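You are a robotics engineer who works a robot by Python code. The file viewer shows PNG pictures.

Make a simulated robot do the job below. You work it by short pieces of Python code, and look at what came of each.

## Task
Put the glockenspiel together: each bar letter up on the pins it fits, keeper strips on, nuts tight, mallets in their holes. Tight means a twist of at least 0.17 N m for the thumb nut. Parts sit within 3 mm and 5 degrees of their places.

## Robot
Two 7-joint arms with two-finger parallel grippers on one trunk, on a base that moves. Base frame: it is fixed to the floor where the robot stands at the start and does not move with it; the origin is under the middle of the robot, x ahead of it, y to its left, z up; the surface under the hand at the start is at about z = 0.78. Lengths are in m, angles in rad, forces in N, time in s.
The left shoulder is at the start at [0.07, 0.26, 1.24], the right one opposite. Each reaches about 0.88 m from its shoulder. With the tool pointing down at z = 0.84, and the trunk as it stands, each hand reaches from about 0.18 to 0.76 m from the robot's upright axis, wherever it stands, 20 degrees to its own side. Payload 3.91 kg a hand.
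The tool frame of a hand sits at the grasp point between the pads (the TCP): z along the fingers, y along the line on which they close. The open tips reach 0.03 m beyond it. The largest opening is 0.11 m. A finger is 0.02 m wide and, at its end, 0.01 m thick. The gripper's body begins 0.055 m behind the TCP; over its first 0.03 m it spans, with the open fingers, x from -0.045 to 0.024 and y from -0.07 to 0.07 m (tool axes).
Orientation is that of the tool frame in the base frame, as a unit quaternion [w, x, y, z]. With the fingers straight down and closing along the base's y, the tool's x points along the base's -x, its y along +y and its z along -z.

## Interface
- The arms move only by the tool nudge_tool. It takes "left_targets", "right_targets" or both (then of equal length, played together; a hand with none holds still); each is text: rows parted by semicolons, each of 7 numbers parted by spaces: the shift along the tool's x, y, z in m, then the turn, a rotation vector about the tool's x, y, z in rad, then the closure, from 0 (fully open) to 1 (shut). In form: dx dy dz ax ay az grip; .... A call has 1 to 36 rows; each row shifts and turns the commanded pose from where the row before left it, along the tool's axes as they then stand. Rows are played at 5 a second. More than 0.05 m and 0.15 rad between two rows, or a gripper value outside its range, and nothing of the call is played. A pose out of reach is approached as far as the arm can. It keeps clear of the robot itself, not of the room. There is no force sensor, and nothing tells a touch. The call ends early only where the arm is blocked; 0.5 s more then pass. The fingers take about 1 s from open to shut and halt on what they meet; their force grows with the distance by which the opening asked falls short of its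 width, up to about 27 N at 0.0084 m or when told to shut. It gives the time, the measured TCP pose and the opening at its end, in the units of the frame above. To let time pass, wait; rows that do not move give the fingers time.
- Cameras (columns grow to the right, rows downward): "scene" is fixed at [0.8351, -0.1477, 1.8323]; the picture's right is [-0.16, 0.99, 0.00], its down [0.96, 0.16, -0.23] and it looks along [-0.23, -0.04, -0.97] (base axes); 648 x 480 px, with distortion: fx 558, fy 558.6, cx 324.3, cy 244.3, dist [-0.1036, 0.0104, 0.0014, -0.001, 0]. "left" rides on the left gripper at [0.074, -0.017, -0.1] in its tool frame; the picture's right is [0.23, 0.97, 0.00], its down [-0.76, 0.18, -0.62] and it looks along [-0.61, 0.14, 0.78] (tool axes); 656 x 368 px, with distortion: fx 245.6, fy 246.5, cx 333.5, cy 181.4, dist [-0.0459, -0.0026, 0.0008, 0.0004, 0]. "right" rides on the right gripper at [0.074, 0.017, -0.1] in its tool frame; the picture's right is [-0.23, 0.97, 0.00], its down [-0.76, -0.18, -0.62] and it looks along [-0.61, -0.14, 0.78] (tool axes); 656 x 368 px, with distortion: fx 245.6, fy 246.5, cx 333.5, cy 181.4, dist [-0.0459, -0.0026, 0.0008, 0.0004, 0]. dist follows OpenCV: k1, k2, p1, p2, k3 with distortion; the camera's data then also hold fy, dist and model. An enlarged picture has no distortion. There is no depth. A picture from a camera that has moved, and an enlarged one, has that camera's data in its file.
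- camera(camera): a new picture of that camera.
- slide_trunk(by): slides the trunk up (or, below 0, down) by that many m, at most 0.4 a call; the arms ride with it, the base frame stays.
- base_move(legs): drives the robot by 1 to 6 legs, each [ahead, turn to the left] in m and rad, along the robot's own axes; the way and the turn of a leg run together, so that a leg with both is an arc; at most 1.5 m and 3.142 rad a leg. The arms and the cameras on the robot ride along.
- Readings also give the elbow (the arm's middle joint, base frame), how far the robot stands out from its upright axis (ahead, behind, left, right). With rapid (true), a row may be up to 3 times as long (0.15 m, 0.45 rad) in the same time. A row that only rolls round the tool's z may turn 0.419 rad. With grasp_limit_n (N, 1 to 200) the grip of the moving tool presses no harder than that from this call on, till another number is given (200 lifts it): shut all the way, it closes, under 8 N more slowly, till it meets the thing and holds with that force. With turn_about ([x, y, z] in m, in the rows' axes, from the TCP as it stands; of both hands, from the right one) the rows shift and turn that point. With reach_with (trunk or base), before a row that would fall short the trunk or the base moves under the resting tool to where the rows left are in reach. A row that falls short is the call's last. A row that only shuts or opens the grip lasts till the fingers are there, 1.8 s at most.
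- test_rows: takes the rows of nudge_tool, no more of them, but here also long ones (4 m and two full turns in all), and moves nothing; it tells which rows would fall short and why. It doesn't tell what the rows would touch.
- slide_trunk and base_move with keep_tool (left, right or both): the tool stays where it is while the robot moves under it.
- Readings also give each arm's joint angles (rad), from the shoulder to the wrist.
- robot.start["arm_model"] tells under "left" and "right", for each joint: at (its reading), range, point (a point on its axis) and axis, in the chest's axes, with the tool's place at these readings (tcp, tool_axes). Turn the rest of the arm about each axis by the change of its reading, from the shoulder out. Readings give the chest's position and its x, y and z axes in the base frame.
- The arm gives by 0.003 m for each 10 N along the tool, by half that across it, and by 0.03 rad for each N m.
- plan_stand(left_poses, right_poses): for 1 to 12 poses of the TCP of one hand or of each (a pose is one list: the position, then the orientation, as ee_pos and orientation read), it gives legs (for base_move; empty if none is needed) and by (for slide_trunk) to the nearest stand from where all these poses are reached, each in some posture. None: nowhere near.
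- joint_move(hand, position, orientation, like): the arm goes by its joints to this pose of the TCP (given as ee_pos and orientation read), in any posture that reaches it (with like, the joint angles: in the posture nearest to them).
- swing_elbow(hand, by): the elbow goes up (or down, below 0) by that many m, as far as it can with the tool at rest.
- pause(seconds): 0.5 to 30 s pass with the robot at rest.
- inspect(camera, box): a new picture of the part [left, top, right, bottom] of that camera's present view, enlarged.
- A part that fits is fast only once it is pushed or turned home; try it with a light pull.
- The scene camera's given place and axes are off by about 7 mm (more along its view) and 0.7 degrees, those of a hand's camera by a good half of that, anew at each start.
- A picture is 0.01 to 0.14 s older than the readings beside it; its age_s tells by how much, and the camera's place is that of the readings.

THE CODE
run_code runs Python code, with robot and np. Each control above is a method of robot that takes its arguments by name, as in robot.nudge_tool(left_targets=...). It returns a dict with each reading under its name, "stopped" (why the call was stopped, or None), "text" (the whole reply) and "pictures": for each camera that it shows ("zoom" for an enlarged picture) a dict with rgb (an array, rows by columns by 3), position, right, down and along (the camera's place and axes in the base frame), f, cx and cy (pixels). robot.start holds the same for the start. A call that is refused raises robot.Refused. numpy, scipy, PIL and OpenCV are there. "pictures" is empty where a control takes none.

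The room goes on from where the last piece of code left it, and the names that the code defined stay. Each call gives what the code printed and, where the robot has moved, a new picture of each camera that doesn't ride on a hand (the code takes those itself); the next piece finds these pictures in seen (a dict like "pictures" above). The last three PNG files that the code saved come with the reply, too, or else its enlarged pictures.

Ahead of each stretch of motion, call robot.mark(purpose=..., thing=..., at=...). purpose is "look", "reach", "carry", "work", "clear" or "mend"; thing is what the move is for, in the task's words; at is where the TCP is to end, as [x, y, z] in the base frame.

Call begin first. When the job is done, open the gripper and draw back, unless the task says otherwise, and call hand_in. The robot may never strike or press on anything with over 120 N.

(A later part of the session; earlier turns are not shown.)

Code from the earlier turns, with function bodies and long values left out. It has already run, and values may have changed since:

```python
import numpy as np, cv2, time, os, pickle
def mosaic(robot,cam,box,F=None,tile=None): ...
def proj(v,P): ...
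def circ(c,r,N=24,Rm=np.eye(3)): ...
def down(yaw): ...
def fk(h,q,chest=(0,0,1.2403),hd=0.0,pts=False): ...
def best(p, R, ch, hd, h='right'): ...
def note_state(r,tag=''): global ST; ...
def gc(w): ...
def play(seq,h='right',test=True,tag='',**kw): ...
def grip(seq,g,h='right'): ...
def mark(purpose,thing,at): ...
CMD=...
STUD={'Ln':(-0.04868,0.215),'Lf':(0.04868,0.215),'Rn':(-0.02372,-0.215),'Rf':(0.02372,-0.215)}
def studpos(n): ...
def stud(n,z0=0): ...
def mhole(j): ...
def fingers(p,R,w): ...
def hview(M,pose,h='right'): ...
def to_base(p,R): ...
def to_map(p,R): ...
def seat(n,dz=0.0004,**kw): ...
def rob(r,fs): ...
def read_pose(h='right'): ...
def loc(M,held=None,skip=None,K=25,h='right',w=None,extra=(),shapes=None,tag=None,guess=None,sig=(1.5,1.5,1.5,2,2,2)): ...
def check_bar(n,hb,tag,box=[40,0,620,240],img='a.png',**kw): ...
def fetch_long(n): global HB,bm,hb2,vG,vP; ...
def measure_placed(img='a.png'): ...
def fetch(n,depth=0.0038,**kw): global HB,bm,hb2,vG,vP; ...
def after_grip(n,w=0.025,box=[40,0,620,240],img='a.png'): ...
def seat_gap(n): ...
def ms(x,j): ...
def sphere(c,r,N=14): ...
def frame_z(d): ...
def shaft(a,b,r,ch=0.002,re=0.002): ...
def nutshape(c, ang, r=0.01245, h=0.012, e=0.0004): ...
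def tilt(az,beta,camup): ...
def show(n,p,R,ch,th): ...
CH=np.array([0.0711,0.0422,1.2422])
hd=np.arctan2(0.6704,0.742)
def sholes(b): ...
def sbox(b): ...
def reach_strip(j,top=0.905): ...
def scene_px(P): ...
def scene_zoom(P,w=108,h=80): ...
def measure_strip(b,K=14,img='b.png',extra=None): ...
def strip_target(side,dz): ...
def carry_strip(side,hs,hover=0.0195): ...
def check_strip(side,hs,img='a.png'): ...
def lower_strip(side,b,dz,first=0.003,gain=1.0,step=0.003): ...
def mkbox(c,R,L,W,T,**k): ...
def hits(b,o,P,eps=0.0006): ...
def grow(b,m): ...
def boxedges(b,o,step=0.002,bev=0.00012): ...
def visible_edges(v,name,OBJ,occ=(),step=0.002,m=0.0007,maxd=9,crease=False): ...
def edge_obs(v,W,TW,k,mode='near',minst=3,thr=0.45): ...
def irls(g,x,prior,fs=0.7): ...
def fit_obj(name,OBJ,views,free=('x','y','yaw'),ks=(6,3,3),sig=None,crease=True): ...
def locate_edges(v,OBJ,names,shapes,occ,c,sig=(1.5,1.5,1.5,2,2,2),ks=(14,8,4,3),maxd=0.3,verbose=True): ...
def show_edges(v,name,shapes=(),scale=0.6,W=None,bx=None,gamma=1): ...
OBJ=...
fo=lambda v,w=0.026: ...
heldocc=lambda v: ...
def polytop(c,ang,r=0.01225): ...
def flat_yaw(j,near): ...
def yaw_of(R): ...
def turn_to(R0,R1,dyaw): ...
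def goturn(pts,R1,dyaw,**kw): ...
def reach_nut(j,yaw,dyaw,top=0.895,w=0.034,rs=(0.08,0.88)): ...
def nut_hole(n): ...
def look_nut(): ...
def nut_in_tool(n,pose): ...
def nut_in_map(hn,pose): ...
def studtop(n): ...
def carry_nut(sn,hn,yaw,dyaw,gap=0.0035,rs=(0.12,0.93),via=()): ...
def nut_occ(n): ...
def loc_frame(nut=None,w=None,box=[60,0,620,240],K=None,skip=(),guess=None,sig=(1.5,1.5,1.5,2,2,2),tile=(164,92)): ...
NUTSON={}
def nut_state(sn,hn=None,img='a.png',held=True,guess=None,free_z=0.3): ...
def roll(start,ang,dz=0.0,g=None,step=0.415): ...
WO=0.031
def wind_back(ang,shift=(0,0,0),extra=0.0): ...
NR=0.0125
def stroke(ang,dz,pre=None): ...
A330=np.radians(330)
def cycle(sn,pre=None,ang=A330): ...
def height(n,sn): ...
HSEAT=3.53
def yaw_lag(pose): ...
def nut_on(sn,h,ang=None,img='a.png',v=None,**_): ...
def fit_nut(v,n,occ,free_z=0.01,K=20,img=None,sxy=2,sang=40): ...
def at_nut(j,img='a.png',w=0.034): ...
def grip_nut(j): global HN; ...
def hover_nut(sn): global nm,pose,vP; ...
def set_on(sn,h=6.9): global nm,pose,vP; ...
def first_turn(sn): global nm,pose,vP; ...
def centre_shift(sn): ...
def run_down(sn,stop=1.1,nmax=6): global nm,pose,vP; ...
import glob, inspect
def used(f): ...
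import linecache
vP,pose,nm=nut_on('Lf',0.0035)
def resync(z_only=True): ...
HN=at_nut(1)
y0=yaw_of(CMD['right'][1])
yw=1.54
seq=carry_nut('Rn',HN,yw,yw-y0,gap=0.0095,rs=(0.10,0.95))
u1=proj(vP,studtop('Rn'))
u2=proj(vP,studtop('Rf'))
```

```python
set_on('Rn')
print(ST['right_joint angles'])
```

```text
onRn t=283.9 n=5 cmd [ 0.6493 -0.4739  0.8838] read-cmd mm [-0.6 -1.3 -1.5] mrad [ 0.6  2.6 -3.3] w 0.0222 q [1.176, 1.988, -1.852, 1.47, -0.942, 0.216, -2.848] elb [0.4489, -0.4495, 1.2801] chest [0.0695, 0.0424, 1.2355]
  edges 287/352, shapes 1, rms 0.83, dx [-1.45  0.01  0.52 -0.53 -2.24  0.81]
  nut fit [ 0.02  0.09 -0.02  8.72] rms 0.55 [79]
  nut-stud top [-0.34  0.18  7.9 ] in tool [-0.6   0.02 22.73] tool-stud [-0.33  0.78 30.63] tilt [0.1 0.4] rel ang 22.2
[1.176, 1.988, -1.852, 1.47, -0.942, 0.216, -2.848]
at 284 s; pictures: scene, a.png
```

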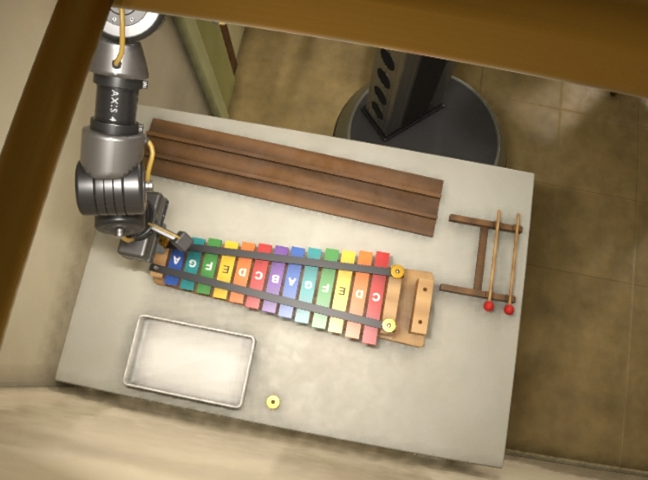

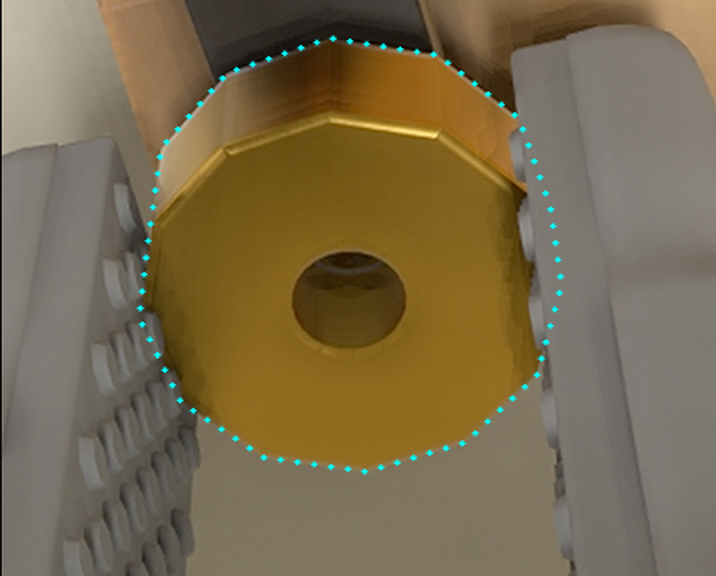

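```python
def first_turn(sn,extra=0.0004):
    global vP,pose,nm
    ang=2.88-ST['right_joint angles'][6];h=height(nm,sn)
    seq=roll(CMD['right'],ang,dz=ang/(2*np.pi)*0.001+extra);p,R,g=seq[-1];seq.append((p,R,gc(WO)));seq+=roll(seq[-1],-A330)
    mark('work','thumb nut',p);play(seq,tag='first'+sn)
    vP,pose,nm=nut_on(sn,h*1e-3-0.0009)
first_turn('Rn',0.0008)
```

```text
firstRn t=290.9 n=31 cmd [ 0.6493 -0.4739  0.8821] read-cmd mm [-0.1  0.6 -0.7] mrad [0.6 2.6 4.7] w 0.0315 q [0.354, 1.944, -1.634, 1.545, -0.318, 0.375, -2.559] elb [0.5126, -0.3987, 1.3374] chest [0.0702, 0.0423, 1.2359]
  edges 273/344, shapes 1, rms 1.06, dx [-1.13  0.74 -0.19 -0.5  -2.42 -1.11]
  nut h 6.62 xy [-0.35 -0.02] rms 0.29 tool-stud [-0.    1.52 28.21] rel 25.9 abs 26.2 lag 3.6
at 291 s; pictures: scene, a.png
```

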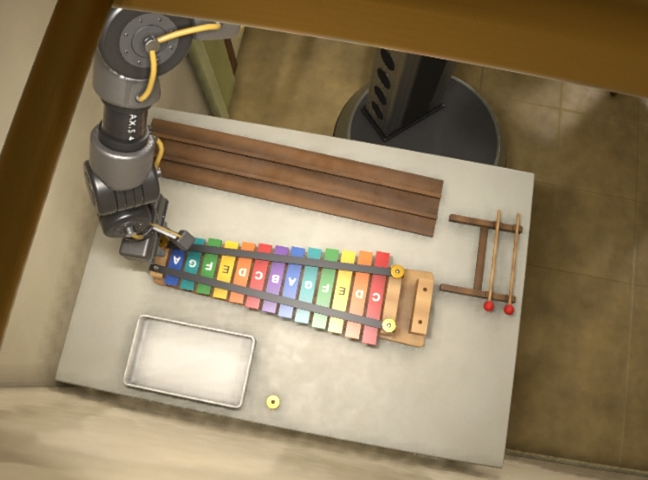

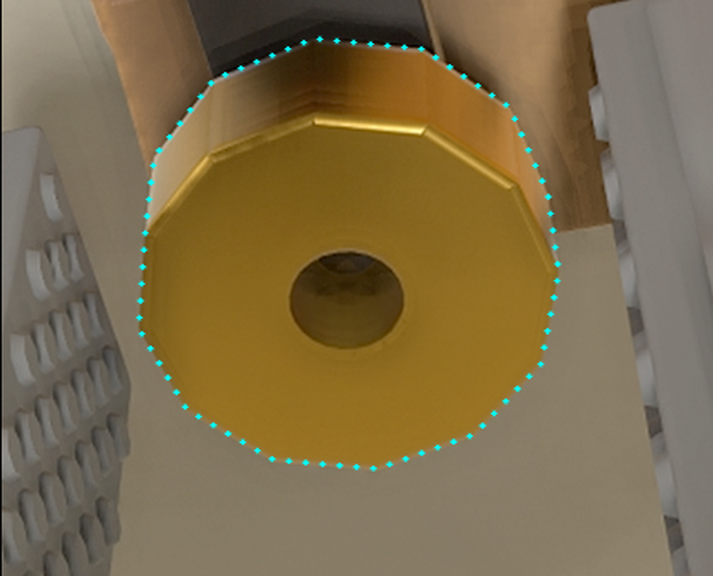

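```python
A300=np.radians(300)
def run_down(sn,stop=1.0,nmax=6,ang=A330):
    global vP,pose,nm
    for k in range(nmax):
        h=height(nm,sn)
        if h<HSEAT+stop: break
        cycle(sn,centre_shift(sn),ang)
        vP,pose,nm=nut_on(sn,h*1e-3-ang/2/np.pi*0.001)
        assert 0.45<h-height(nm,sn)<1.3,(h,height(nm,sn))
        assert ST['right_elbow'][2]<1.35
run_down('Rn',nmax=1,ang=A300)
```

```text
cycRn t=297.9 n=31 cmd [ 0.6493 -0.475   0.8813] read-cmd mm [-0.2  0.1 -1. ] mrad [2.  1.2 4.7] w 0.0316 q [0.361, 1.943, -1.641, 1.538, -0.316, 0.38, -2.56] elb [0.5109, -0.4001, 1.3344] chest [0.07, 0.0422, 1.2355]
  edges 256/339, shapes 1, rms 1.12, dx [-0.7   0.24 -0.19 -0.73 -2.13 -1.39]
  nut h 5.81 xy [-0.27 -0.09] rms 0.23 tool-stud [ 0.42 -0.05 27.38] rel 6.4 abs 6.7 lag 3.3
at 298 s; pictures: scene, a.png
```

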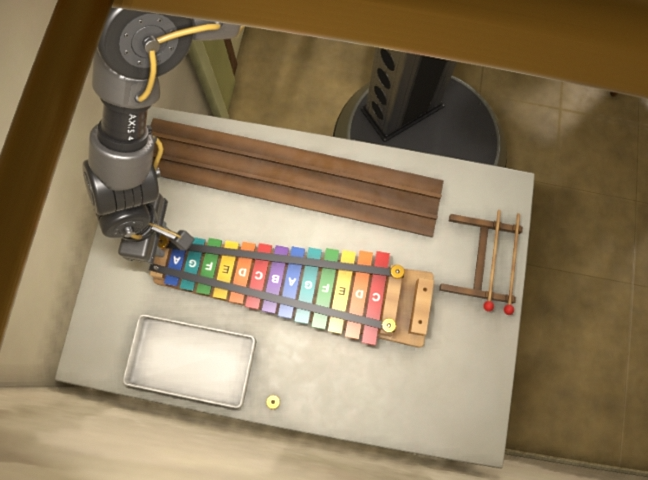

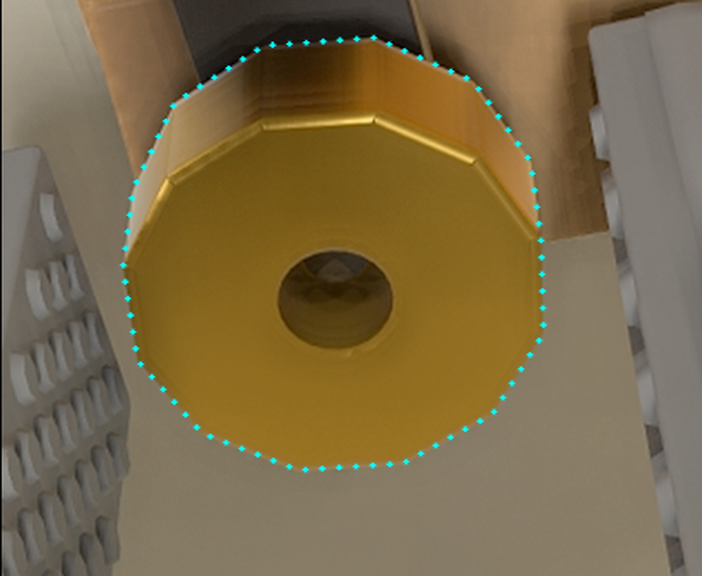

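```python
run_down('Rn',stop=0.85,nmax=2,ang=A300)
```

```text
cycRn t=304.8 n=30 cmd [ 0.6493 -0.4749  0.8804] read-cmd mm [-0.1 -1.5 -1.2] mrad [-0.8  1.2  0.4] w 0.0307 q [0.337, 1.941, -1.632, 1.539, -0.3, 0.375, -2.548] elb [0.5149, -0.399, 1.3305] chest [0.0711, 0.0428, 1.2349]
  edges 267/339, shapes 1, rms 1.12, dx [-0.68  0.39 -0.69 -0.9  -2.37  0.27]
  nut h 5.02 xy [-0.31 -0.05] rms 0.17 tool-stud [ 0.44  0.1  26.04] rel 10.3 abs 10.4 lag 0.7
cycRn t=312.0 n=30 cmd [ 0.6493 -0.4749  0.8796] read-cmd mm [ 0.2 -1.4 -1.4] mrad [-5.   2.6  0.4] w 0.0317 q [0.335, 1.939, -1.628, 1.541, -0.307, 0.374, -2.552] elb [0.513, -0.4012, 1.3322] chest [0.0709, 0.0426, 1.2343]
  edges 262/335, shapes 1, rms 0.92, dx [-0.86  0.84 -1.2  -0.26 -2.15  2.16]
  nut h 4.17 xy [-0.43 -0.01] rms 0.33 tool-stud [ 0.26  0.55 24.69] rel 22.0 abs 22.2 lag 2.6
at 312 s; pictures: scene, a.png
```

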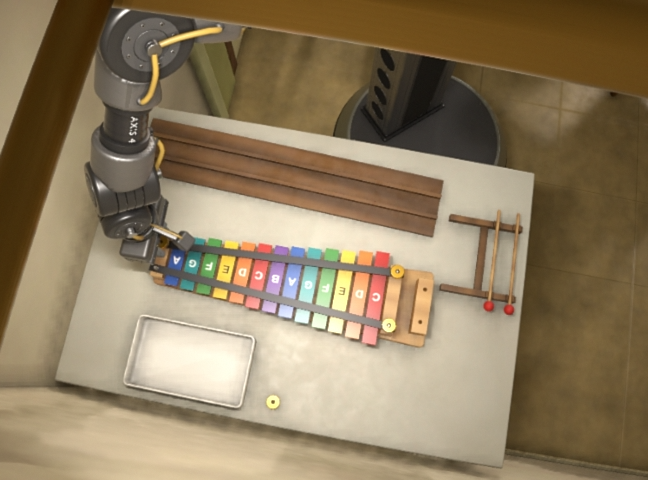

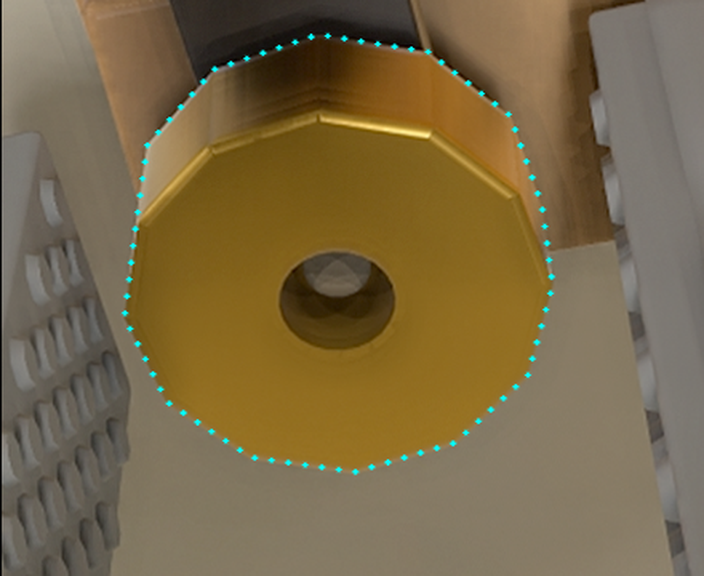

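```python
seq=stroke(np.radians(265),0.0006,centre_shift('Rn'))
mark('work','thumb nut',seq[-1][0]);play(seq,tag='lastRn')
vP,pose,nm=nut_on('Rn',0.0035)
```

```text
lastRn t=315.4 n=14 cmd [ 0.6493 -0.4749  0.879 ] read-cmd mm [-1.8 -1.7 -1.5] mrad [-2.8  1.1  4.9] w 0.0238 q [1.344, 1.998, -1.908, 1.44, -1.04, 0.162, 1.677] elb [0.4401, -0.4553, 1.2561] chest [0.0711, 0.0424, 1.2357]
  edges 558/602, shapes 1, rms 0.53, dx [-1.81  0.28 -1.18  3.68 -0.06  0.19]
  nut h 3.16 xy [-0.43 -0.02] rms 0.56 tool-stud [-0.69 -0.01 24.12] rel 26.2 abs 1.5 lag 5.1
at 315 s; pictures: scene, a.png
```

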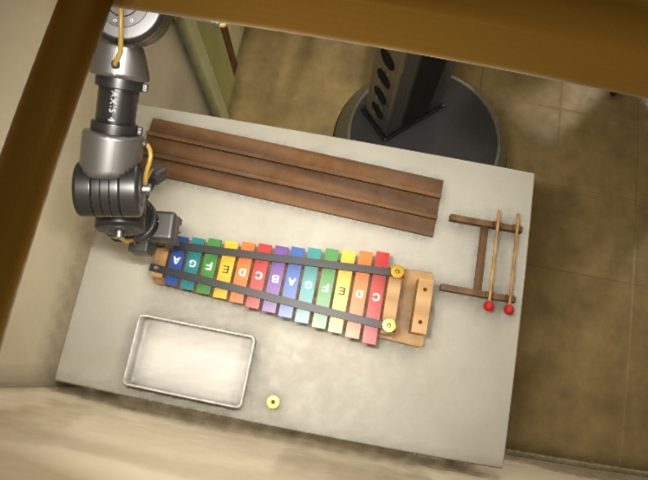

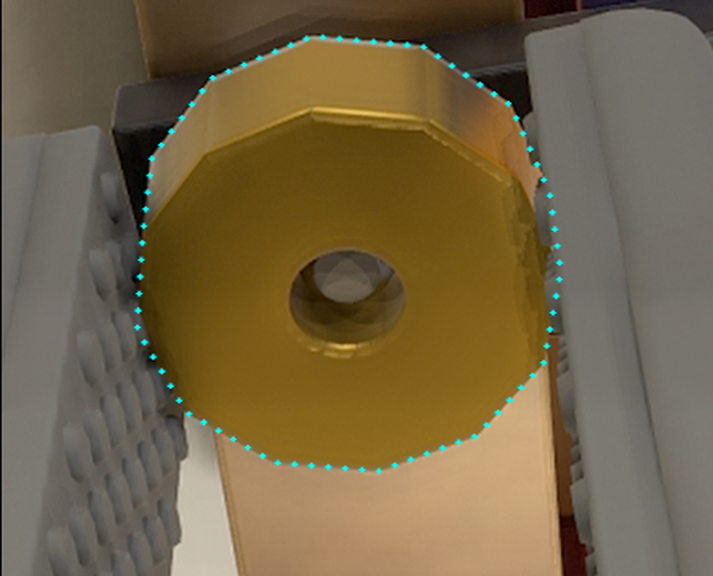

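```python
seq=roll(CMD['right'],0.40,step=0.135)
mark('work','thumb nut',seq[-1][0]);play(seq,tag='tightRn')
vP,pose,nm=nut_on('Rn',0.0034)
```

```text
tightRn t=316.4 n=3 cmd [ 0.6493 -0.4749  0.879 ] read-cmd mm [-1.4 -1.9 -1.6] mrad [ 0.9 -1.  -6.3] w 0.0226 q [1.414, 2.009, -1.92, 1.428, -1.091, 0.134, 2.061] elb [0.4377, -0.4574, 1.2457] chest [0.0712, 0.0424, 1.2357]
  edges 0/0, shapes 0, rms nan, dx [0. 0. 0. 0. 0. 0.]
  nut h 5.47 xy [0.05 0.02] rms 1.39 tool-stud [ 1.12 -0.29 25.3 ] rel 6.9 abs 18.7 lag -6.3
at 316 s; pictures: scene, a.png
```

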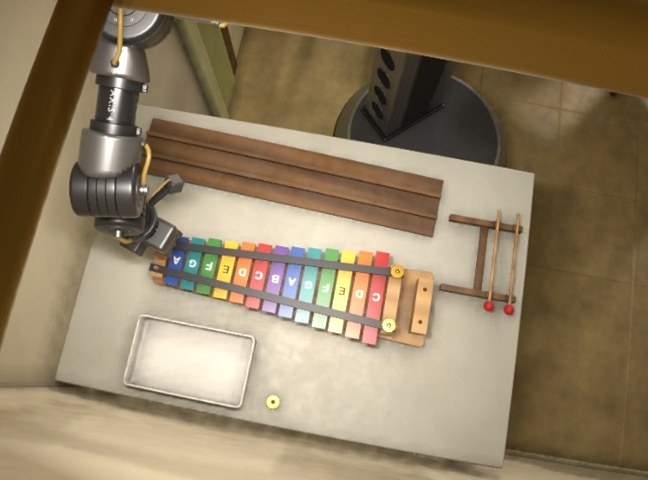

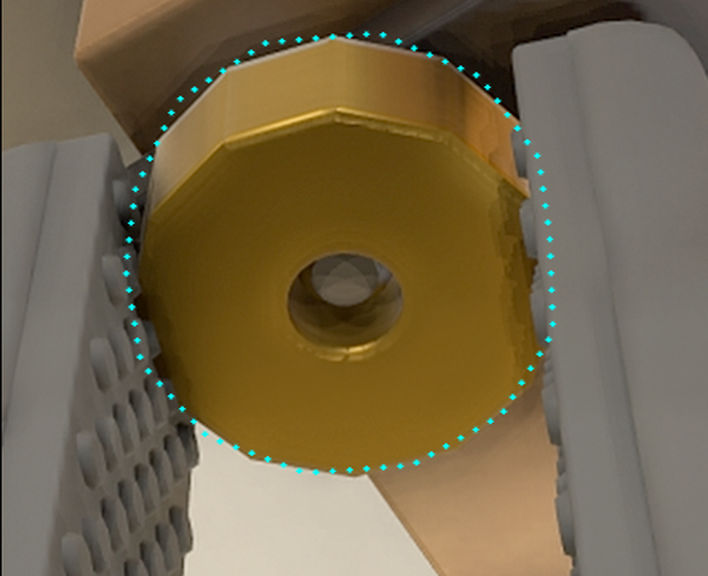

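```python
def loc_frame(nut=None,w=None,box=[60,0,620,240],K=None,skip=(),guess=None,sig=(1.5,1.5,1.5,2,2,2),tile=(164,92),extra=()):
    M=mosaic(robot,'right',box,tile=tile);pose=to_map(*read_pose()) if guess is None else guess;v=hview(M,pose)
    far=[nut_occ(dict(c=c)) for c in NUTSON.values() if ((c-v['t'])@v['R'])[2]>0.05]
    occ=fingers(*pose,ST['right_grip_width'] if w is None else w)+([nut_occ(nut(pose))] if nut else [])+far+list(extra)
    sh=[stud(n,0.0055) for n in STUD if n not in NUTSON]+[mhole(0),mhole(1)]
    sh=[P for P in sh if np.linalg.norm(P.mean(0)-v['t'])<0.3]
    return locate_edges(v,OBJ,[n for n in OBJ if n[0]!='s' and n not in skip],sh,occ,pose[0],sig=sig,maxd=0.24)
vP,pose,nm=nut_on('Rn',0.0034)
```

```text
edges 548/600, shapes 0, rms 0.61, dx [-1.31 -0.03 -1.47  1.81 -0.55  1.1 ]
  nut h 2.74 xy [-0.32 -0.26] rms 0.46 tool-stud [-0.19 -0.32 23.82] rel 19.6 abs 1.5 lag -5.2
at 316 s; pictures: a.png
```

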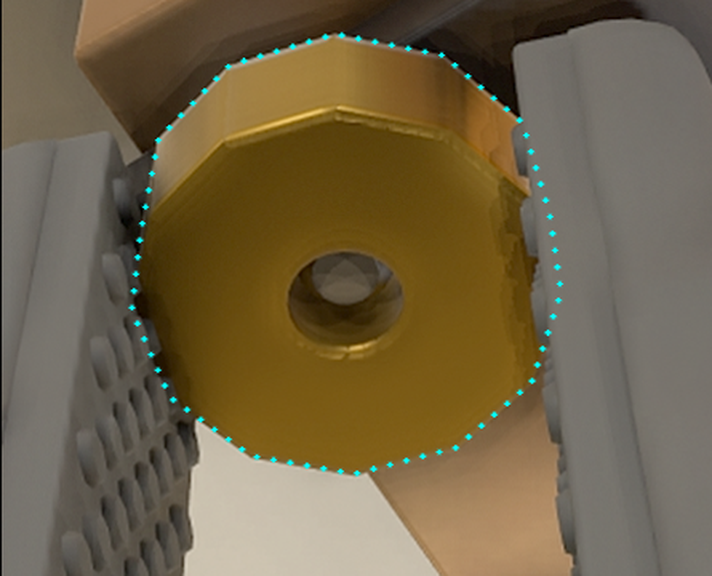

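```python
seq=roll(CMD['right'],0.10,step=0.05)
mark('work','thumb nut',seq[-1][0]);play(seq,tag='tightRn')
vP,pose,nm=nut_on('Rn',0.0032)
```

```text
tightRn t=317.2 n=2 cmd [ 0.6493 -0.4749  0.879 ] read-cmd mm [-1.9 -1.6 -1.6] mrad [-3.2 -0.3 12.2] w 0.0225 q [1.44, 2.014, -1.913, 1.429, -1.121, 0.115, 2.135] elb [0.4327, -0.4581, 1.2414] chest [0.0705, 0.043, 1.233]
  edges 500/554, shapes 0, rms 0.66, dx [-1.81  0.21 -1.36  2.49 -0.66  0.92]
  nut h 3.22 xy [-0.47 -0.18] rms 0.52 tool-stud [-0.69 -0.08 23.94] rel 23.2 abs 0.4 lag 13.1
at 317 s; pictures: scene, a.png
```

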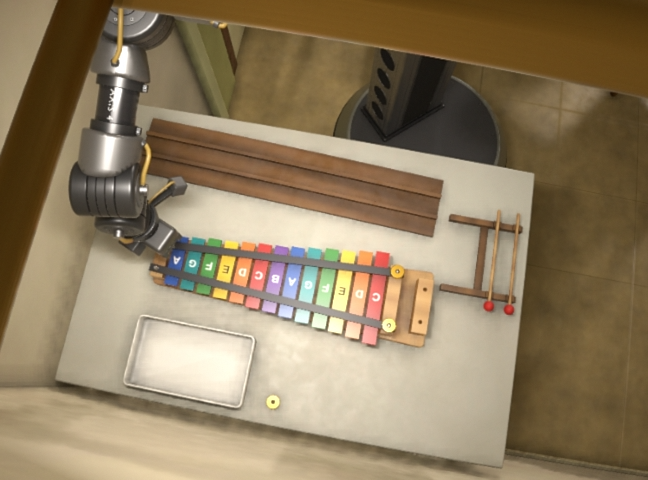

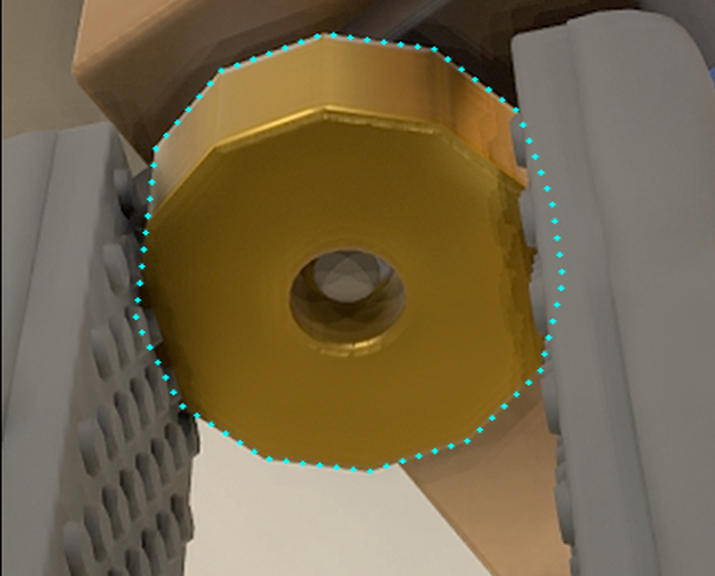

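```python
NUTSON['Rn']=studtop('Rn')+[0,0,0.0035]
mark('clear','thumb nut',CMD['right'][0]);play(grip([],gc(0.034)),tag='release',test=False)
resync()
y0=yaw_of(CMD['right'][1]);yw=flat_yaw(0,np.pi);print(yw,y0)
seq=reach_nut(0,yw,(yw-y0+np.pi)%(2*np.pi)-np.pi,top=0.905,rs=(0.08,0.7))
print(len(seq));print(np.array([np.r_[s_[0],yaw_of(s_[1])] for s_ in seq]).round(3))
q_=best(seq[-1][0],seq[-1][1],CH,hd)[0];print(q_.round(2));print(np.round(fk('right',q_,CH,hd,True)[2],3))
print(np.round(fk('right',np.array(ST['right_joint angles']),CH,hd,True)[2],3))
```

```text
release t=317.7 n=1 cmd [ 0.6493 -0.4749  0.879 ] read-cmd mm [-1.4 -1.5 -2. ] mrad [-2.8  1.6  2. ] w 0.0347 q [1.442, 2.014, -1.915, 1.428, -1.121, 0.115, 2.143] elb [0.4345, -0.4558, 1.2398] chest [0.0708, 0.0432, 1.233]
  belief shifted [ 0.  0. -2.]
3.070538220026042 2.732668761368249
16
[[ 0.649 -0.475  0.887  2.733]
 [ 0.653 -0.471  0.9    2.733]
 [ 0.67  -0.454  0.905  2.738]
 [ 0.696 -0.427  0.905  2.786]
 [ 0.726 -0.397  0.905  2.846]
 [ 0.756 -0.366  0.905  2.905]
 [ 0.786 -0.335  0.905  2.965]
 [ 0.816 -0.305  0.905  3.024]
 [ 0.843 -0.278  0.905  3.07 ]
 [ 0.864 -0.256  0.905  3.074]
 [ 0.88  -0.24   0.898  3.074]
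 [ 0.889 -0.23   0.883  3.074]
 [ 0.893 -0.227  0.861  3.074]
 [ 0.893 -0.227  0.838  3.074]
 [ 0.893 -0.227  0.823  3.074]
 [ 0.893 -0.227  0.816  3.074]]
[ 1.65  1.   -2.57  1.43 -0.8  -0.07 -3.  ]
[[ 0.249 -0.05   1.242]
 [ 0.297 -0.104  1.242]
 [ 0.407 -0.133  1.247]
 [ 0.668 -0.184  1.234]
 [ 0.771 -0.072  1.057]
 [ 0.779 -0.086  0.981]
 [ 0.788 -0.098  0.928]]
[[ 0.249 -0.05   1.242]
 [ 0.297 -0.104  1.242]
 [ 0.33  -0.212  1.249]
 [ 0.434 -0.458  1.249]
 [ 0.647 -0.466  1.153]
 [ 0.648 -0.475  1.076]
 [ 0.649 -0.475  1.021]]
at 318 s; pictures: scene
```

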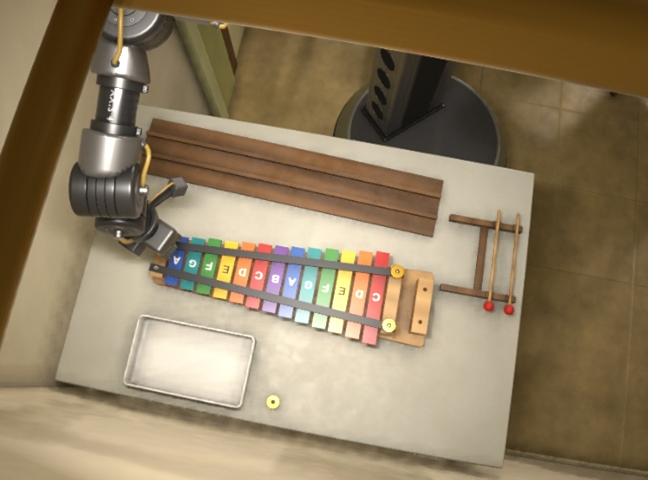

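```python
play(seq,tag='atN0')
HN=at_nut(0)
```

```text
atN0 t=321.3 n=16 cmd [ 0.8927 -0.2267  0.8159] read-cmd mm [ 0.  -0.3 -0.3] mrad [ 3.2  1.1 -0. ] w 0.0347 q [1.22, 0.951, -1.957, 0.323, -1.103, 0.548, 1.92] elb [0.6593, -0.1688, 1.1433] chest [0.0707, 0.0438, 1.2396]
  nut fit [ 1.    0.14 -0.4  -0.91] rms 0.17 [160]
  nut in tool [-1.02  0.14 22.6 ] rel 14.9
at 321 s; pictures: scene, a.png
```

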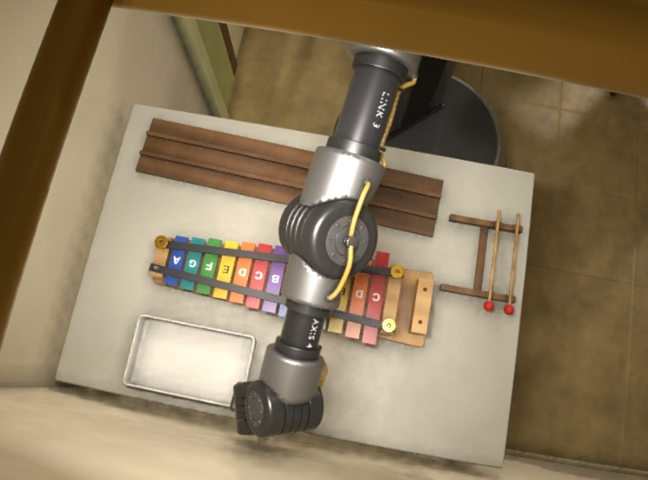

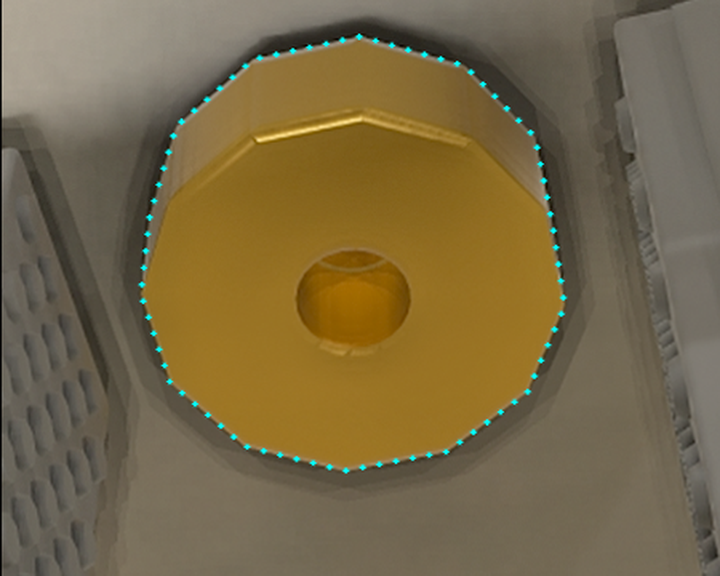

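```python
p_,R_c,g_=CMD['right'];p1_=p_+R_c[:,0]*(-0.0012)
mark('reach','thumb nut',p1_);play([(p1_,R_c,g_),(p1_,R_c,1.0)],tag='gripN',grasp_limit_n=200)
M=look_nut();pose=to_map(*read_pose());v=hview(M,pose);g_n=nut_in_map(dict(HN,c=HN['c']*[0,0,1]),pose)
nn=fit_nut(v,g_n,fingers(*pose,0.023)[:2],img='b.png',free_z=0.02,K=10);HN=nut_in_tool(nn,pose);print('  nut in tool',(HN['c']*1e3).round(2))
y0=yaw_of(CMD['right'][1]);yw=1.25;dy=(yw-y0)%(2*np.pi);print(dy)
seq=carry_nut('Rf',HN,yw,dy,gap=0.0095,rs=(0.27,0.97))
print(len(seq));print(np.array([np.r_[s_[0],yaw_of(s_[1])] for s_ in seq]).round(3))
```

```text
gripN t=322.0 n=2 cmd [ 0.8939 -0.2268  0.8159] read-cmd mm [-0.4 -1.9 -0. ] mrad [ 3.2  1.1 -0. ] w 0.0232 q [1.222, 0.944, -1.993, 0.316, -1.086, 0.581, 1.937] elb [0.658, -0.1701, 1.1465] chest [0.0706, 0.0437, 1.2396]
  nut fit [ 0.22 -0.02  0.    4.23] rms 0.42 [84]
  nut in tool [-0.22 -0.   22.59]
4.459627667023314
39
[[ 0.894 -0.227  0.827  3.074]
 [ 0.894 -0.227  0.85   3.074]
 [ 0.894 -0.227  0.881  3.074]
 [ 0.889 -0.233  0.902  3.074]
 [ 0.878 -0.247  0.912  3.074]
 [ 0.867 -0.261  0.912 -3.133]
 [ 0.86  -0.269  0.912 -2.993]
 [ 0.855 -0.276  0.912 -2.852]
 [ 0.85  -0.282  0.912 -2.711]
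 [ 0.845 -0.289  0.912 -2.571]
 [ 0.84  -0.295  0.912 -2.43 ]
 [ 0.834 -0.301  0.912 -2.289]
 [ 0.829 -0.308  0.912 -2.149]
 [ 0.824 -0.314  0.912 -2.008]
 [ 0.819 -0.32   0.912 -1.867]
 [ 0.814 -0.327  0.912 -1.726]
 [ 0.809 -0.333  0.912 -1.586]
 [ 0.804 -0.34   0.912 -1.445]
 [ 0.799 -0.346  0.912 -1.304]
 [ 0.794 -0.352  0.912 -1.164]
 [ 0.789 -0.359  0.912 -1.023]
 [ 0.784 -0.365  0.912 -0.882]
 [ 0.779 -0.371  0.912 -0.741]
 [ 0.774 -0.378  0.912 -0.601]
 [ 0.768 -0.384  0.912 -0.46 ]
 [ 0.763 -0.39   0.912 -0.319]
 [ 0.758 -0.397  0.912 -0.179]
 [ 0.753 -0.403  0.912 -0.038]
 [ 0.748 -0.41   0.912  0.103]
 [ 0.743 -0.416  0.912  0.244]
 [ 0.738 -0.422  0.912  0.384]
 [ 0.733 -0.429  0.912  0.525]
 [ 0.728 -0.435  0.912  0.666]
 [ 0.723 -0.441  0.912  0.806]
 [ 0.718 -0.448  0.912  0.947]
 [ 0.712 -0.454  0.912  1.088]
 [ 0.704 -0.465  0.91   1.225]
 [ 0.696 -0.475  0.903  1.253]
 [ 0.696 -0.475  0.896  1.253]]
at 322 s; pictures: scene, b.png
```

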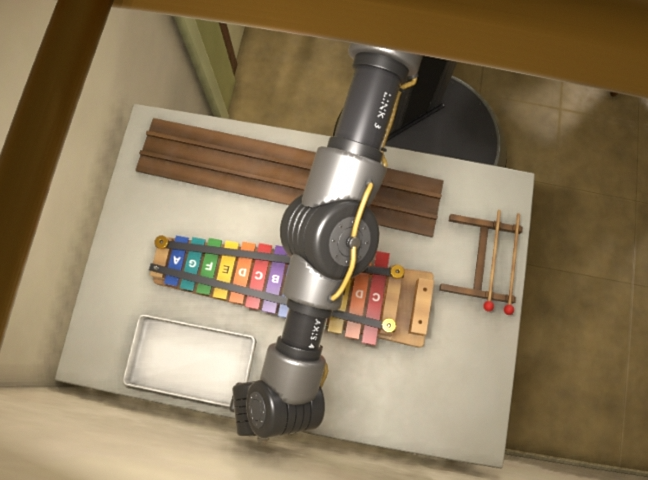

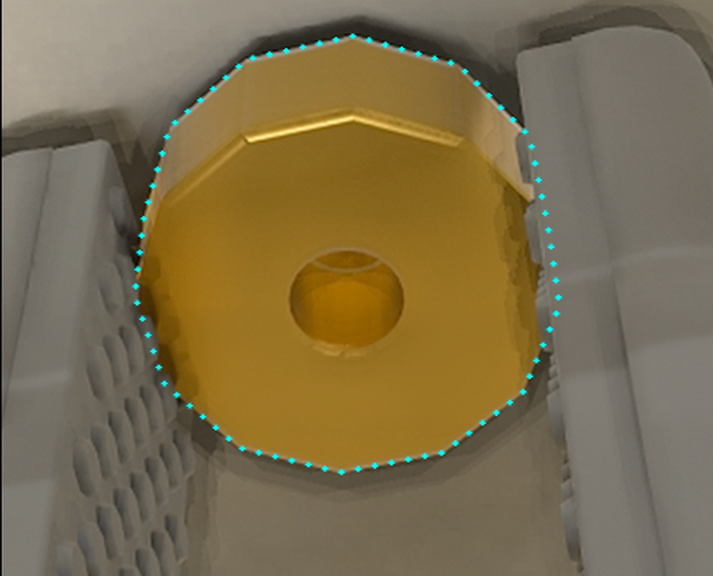

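```python
def carry_nut(sn,hn,yaw,dyaw,gap=0.0035,rs=(0.12,0.93),via=(),wmax=0.72):
    R=down(yaw);p1,R1=to_base(studtop(sn)+[0,0,0.010+gap]-R@hn['c'],R);p0=CMD['right'][0];zt=p1[2]+0.016;mark('carry','thumb nut',p1)
    return goturn([np.r_[p0[:2],zt]]+[np.r_[q,zt] for q in via]+[np.r_[p1[:2],zt],p1],R1,dyaw,rad=[(0.04,0.03)]+[0.06]*len(via)+[(0.03,0.013)],rs=rs,wmax=wmax)
for yw in (1.2,1.15,1.1,1.05,1.0):
    dy=(yw-y0)%(2*np.pi);seq=carry_nut('Rf',HN,yw,dy,gap=0.0095,rs=(0.27,0.985),wmax=0.745)
    if len(seq)<=36: break
print(yw,len(seq));print(np.array([np.r_[s_[0],yaw_of(s_[1])] for s_ in seq]).round(3)[[3,4,5,6,7,8,-3,-2,-1]])
assert len(seq)<=36
play(seq,tag='hovRf')
hover_nut('Rf')
```

```text
1.1 36
[[ 0.889 -0.234  0.903  3.074]
 [ 0.877 -0.248  0.912  3.074]
 [ 0.865 -0.263  0.912 -3.117]
 [ 0.858 -0.271  0.912 -2.969]
 [ 0.853 -0.279  0.912 -2.821]
 [ 0.847 -0.286  0.912 -2.673]
 [ 0.704 -0.465  0.91   1.03 ]
 [ 0.696 -0.475  0.903  1.103]
 [ 0.696 -0.475  0.896  1.103]]
hovRf t=329.6 n=36 cmd [ 0.6957 -0.4753  0.8959] read-cmd mm [-0.2 -0.9 -0.8] mrad [ 3.  -1.1 -4.7] w 0.0232 q [1.175, 1.881, -1.789, 1.281, -1.018, 0.279, -2.468] elb [0.4818, -0.4311, 1.2696] chest [0.0699, 0.042, 1.2415]
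  edges 497/514, shapes 0, rms 0.34, dx [-1.04 -0.02 -0.5   0.56 -0.11 -0.97]
  nut - stud top [-1.01  0.06 18.99] [ 3.5 -1.3  0. ]
at 330 s; pictures: scene, a.png
```

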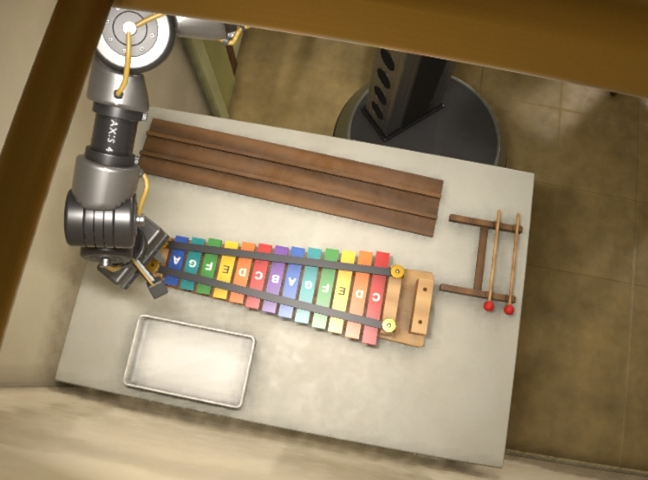

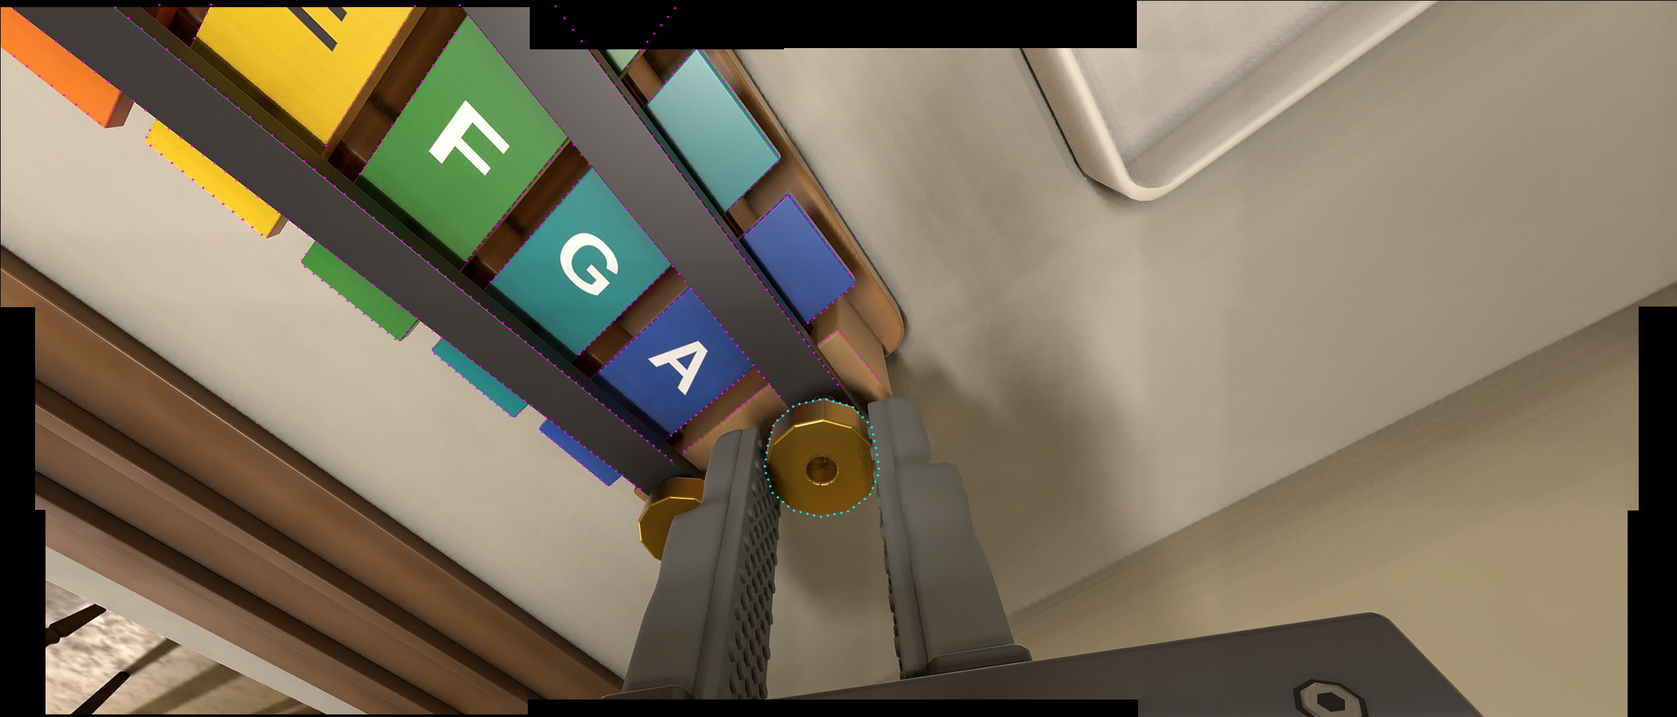

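```python
set_on('Rf')
```

```text
onRf t=331.1 n=5 cmd [ 0.6965 -0.4754  0.8838] read-cmd mm [-0.7 -1.   0.3] mrad [ 2.6  3.3 -0.2] w 0.0224 q [1.178, 1.861, -1.838, 1.264, -0.976, 0.293, -2.461] elb [0.4894, -0.4303, 1.264] chest [0.0695, 0.0421, 1.2416]
  edges 468/481, shapes 0, rms 0.42, dx [-1.24 -0.27  0.32  1.02 -1.06 -1.7 ]
  nut fit [ 0.19  0.39 -0.02 47.11] rms 0.90 [79]
  nut-stud top [-0.25  0.14  7.7 ] in tool [ 0.22 -0.01 22.62] tool-stud [-0.29 -0.15 30.31] tilt [3.6 2.3] rel ang 17.9
at 331 s; pictures: scene, a.png
```

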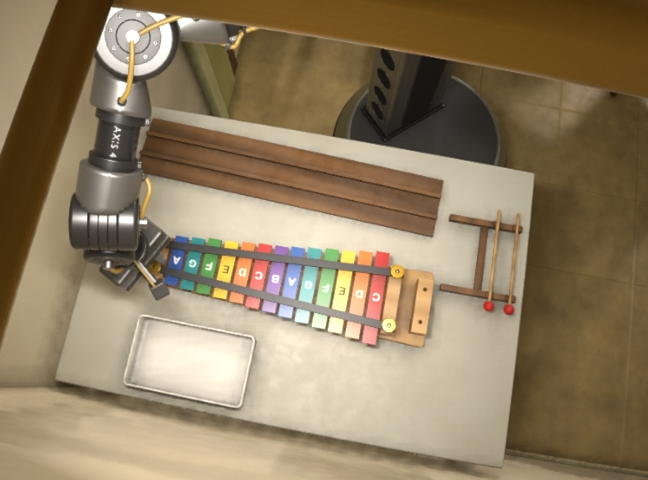

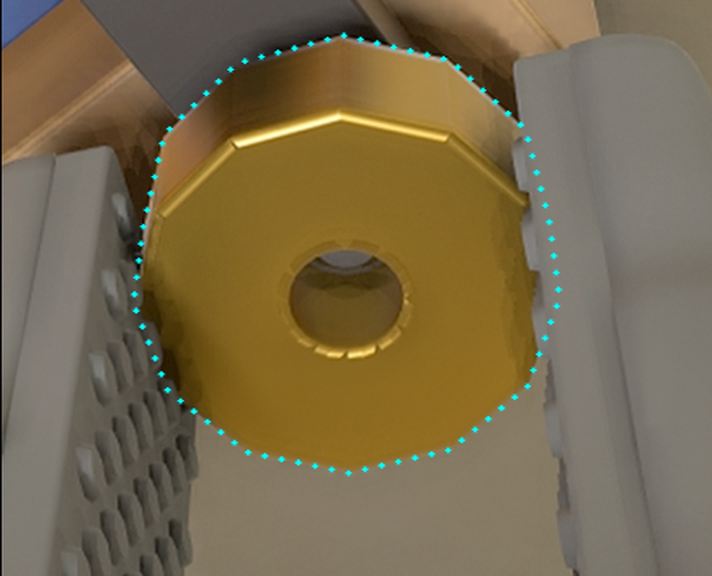

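```python
def first_turn(sn,ang,back,extra=0.0004):
    global vP,pose,nm
    h=height(nm,sn)
    seq=roll(CMD['right'],ang,dz=ang/(2*np.pi)*0.001+extra);p,R,g=seq[-1];seq.append((p,R,gc(WO)));seq+=roll(seq[-1],-back)
    mark('work','thumb nut',p);play(seq,tag='first'+sn)
    vP,pose,nm=nut_on(sn,h*1e-3-0.0009)
first_turn('Rf',np.radians(305),np.radians(315),0.0005)
```

```text
firstRf t=337.8 n=30 cmd [ 0.6965 -0.4754  0.8824] read-cmd mm [ 0.6  0.4 -0.1] mrad [ 1.2 -4.8  6.6] w 0.0313 q [0.443, 1.855, -1.545, 1.353, -0.52, 0.447, -2.354] elb [0.5231, -0.4022, 1.3092] chest [0.0696, 0.0421, 1.2413]
  edges 406/423, shapes 0, rms 0.42, dx [-0.56  0.62  0.37  0.51  0.72 -2.72]
  nut h 6.62 xy [-0.33 -0.06] rms 0.28 tool-stud [ 0.38  0.74 29.02] rel 8.4 abs 21.7 lag 3.9
at 338 s; pictures: scene, a.png
```

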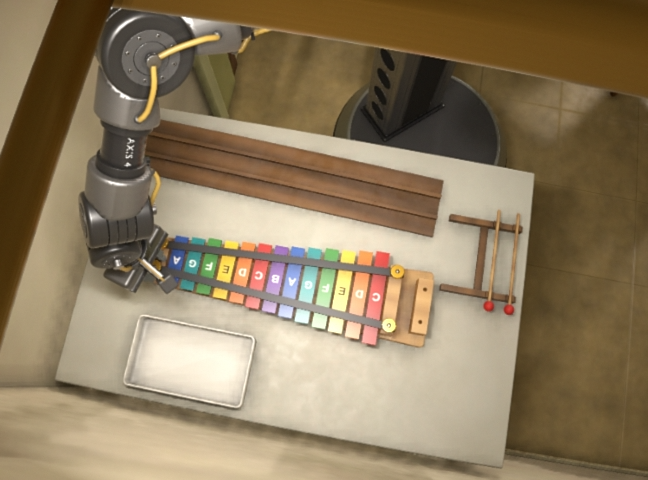

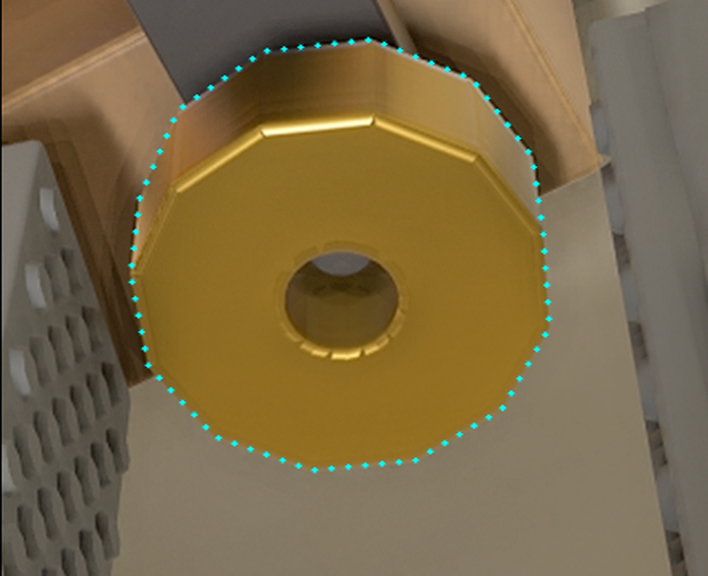

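```python
run_down('Rf',stop=0.85,nmax=3,ang=A300)
```

```text
cycRf t=344.9 n=30 cmd [ 0.6965 -0.4754  0.8816] read-cmd mm [ 0.5 -0.5 -1.2] mrad [0.8 2.4 2.2] w 0.0313 q [0.436, 1.861, -1.539, 1.358, -0.52, 0.447, -2.349] elb [0.5215, -0.4026, 1.3114] chest [0.0703, 0.0425, 1.2376]
  edges 398/420, shapes 0, rms 0.46, dx [-1.02  0.26 -0.68  0.27 -1.72 -1.56]
  nut h 5.55 xy [-0.37 -0.1 ] rms 0.32 tool-stud [-0.08  0.38 27.14] rel 10.9 abs 24.0 lag 0.7
cycRf t=352.0 n=30 cmd [ 0.6965 -0.4754  0.8807] read-cmd mm [-0.2 -1.  -0.6] mrad [2.  0.8 2.2] w 0.0308 q [0.45, 1.847, -1.553, 1.344, -0.522, 0.45, -2.356] elb [0.5218, -0.4005, 1.3094] chest [0.0709, 0.042, 1.2417]
  edges 397/419, shapes 0, rms 0.42, dx [-0.91  0.   -0.65  1.47  0.03  0.03]
  nut h 4.89 xy [-0.37 -0.09] rms 0.29 tool-stud [ 0.04  0.13 26.33] rel 11.0 abs 24.2 lag 2.3
cycRf t=359.3 n=30 cmd [ 0.6965 -0.4754  0.8799] read-cmd mm [ 0.1 -1.5 -2.4] mrad [-1.2 -1.6  2.2] w 0.0314 q [0.464, 1.847, -1.562, 1.346, -0.525, 0.442, -2.356] elb [0.5271, -0.4058, 1.304] chest [0.0708, 0.042, 1.2412]
  edges 399/419, shapes 0, rms 0.48, dx [-0.88 -0.18 -1.26  1.3  -0.85 -0.67]
  nut h 4.06 xy [-0.35 -0.06] rms 0.39 tool-stud [ 0.06 -0.06 24.89] rel 21.5 abs 4.7 lag 1.6
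at 359 s; pictures: scene, a.png
```

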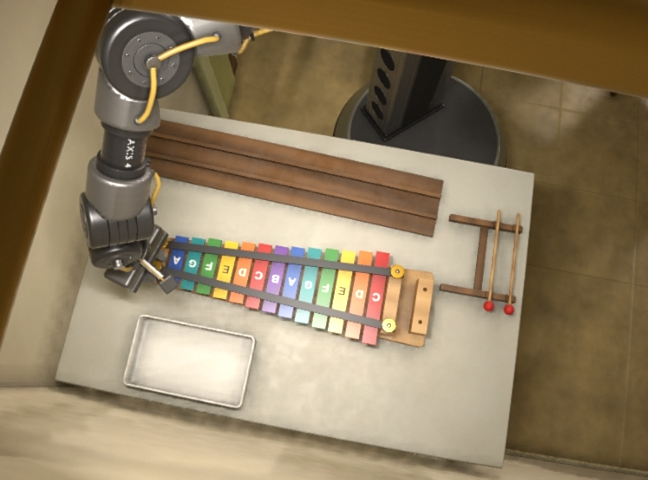

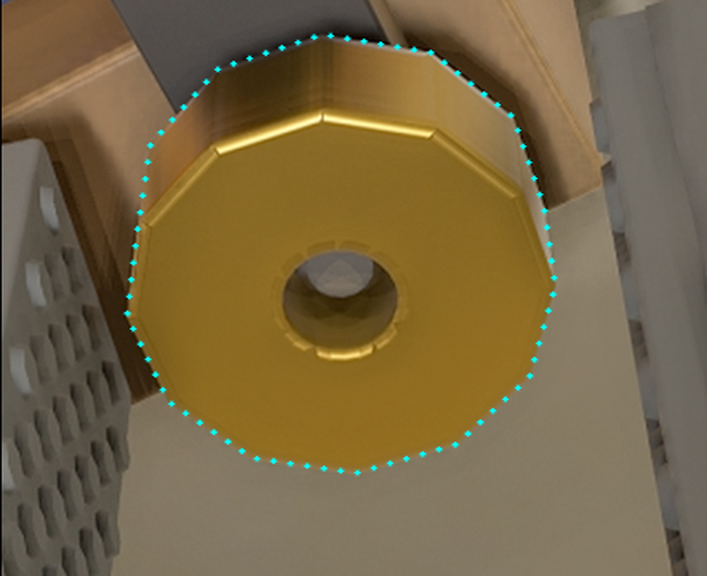

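```python
seq=stroke(np.radians(270),0.0006,centre_shift('Rf'))
mark('work','thumb nut',seq[-1][0]);play(seq,tag='lastRf')
vP,pose,nm=nut_on('Rf',0.0034)
```

```text
lastRf t=362.7 n=14 cmd [ 0.6966 -0.4754  0.8793] read-cmd mm [-1.9 -1.1 -1.8] mrad [-3.4 -2.4  8.3] w 0.0239 q [1.47, 1.878, -1.957, 1.223, -1.121, 0.185, 1.974] elb [0.4822, -0.4366, 1.2378] chest [0.0711, 0.0417, 1.2394]
  edges 402/458, shapes 0, rms 0.71, dx [-1.93 -0.09 -1.93  2.3  -1.22 -1.  ]
  nut h 3.24 xy [-0.52 -0.14] rms 0.53 tool-stud [-0.99  0.03 23.62] rel 21.7 abs 5.1 lag 7.3
at 363 s; pictures: scene, a.png
```

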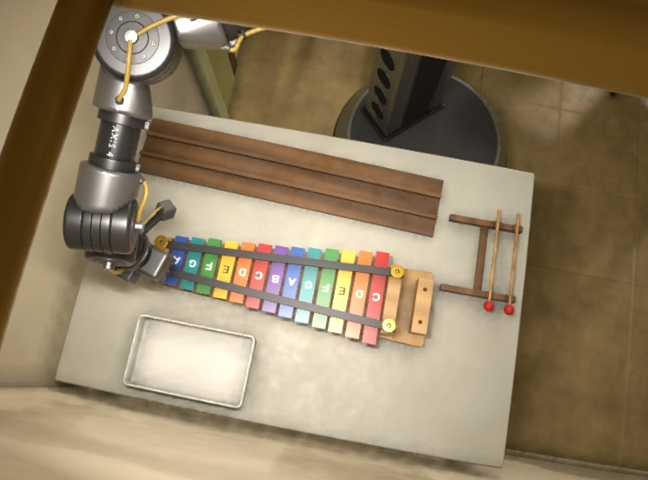

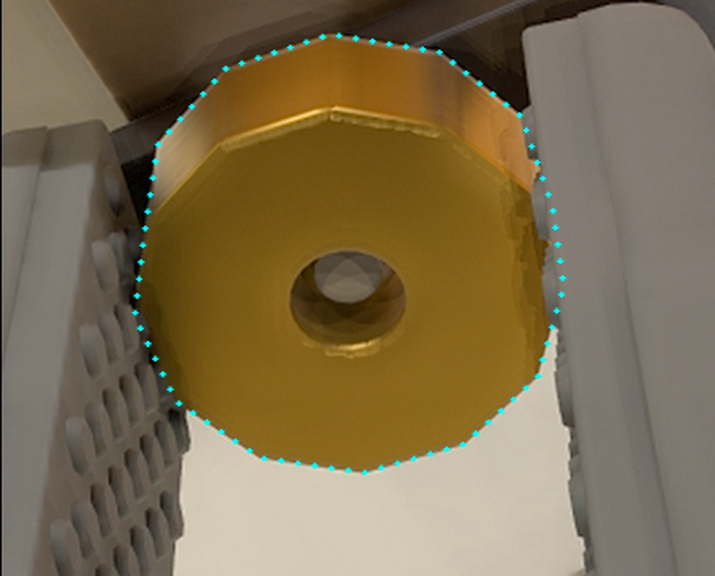

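```python
seq=roll(CMD['right'],0.585,step=0.15)
mark('work','thumb nut',seq[-1][0]);play(seq,tag='tightRf')
vP,pose,nm=nut_on('Rf',0.0032)
```

```text
tightRf t=364.1 n=5 cmd [ 0.6966 -0.4754  0.8793] read-cmd mm [-1.9 -0.9 -1.4] mrad [-2.5 -2.4  4.6] w 0.0228 q [1.567, 1.89, -1.979, 1.211, -1.178, 0.138, 2.531] elb [0.4781, -0.4414, 1.2289] chest [0.071, 0.0413, 1.2394]
  edges 231/300, shapes 0, rms 0.76, dx [-1.74  0.12 -1.76  0.69 -0.77 -0.36]
  nut h 2.99 xy [-0.41 -0.17] rms 0.32 tool-stud [-0.79  0.25 23.79] rel 20.1 abs 29.9 lag 4.3
at 364 s; pictures: scene, a.png
```

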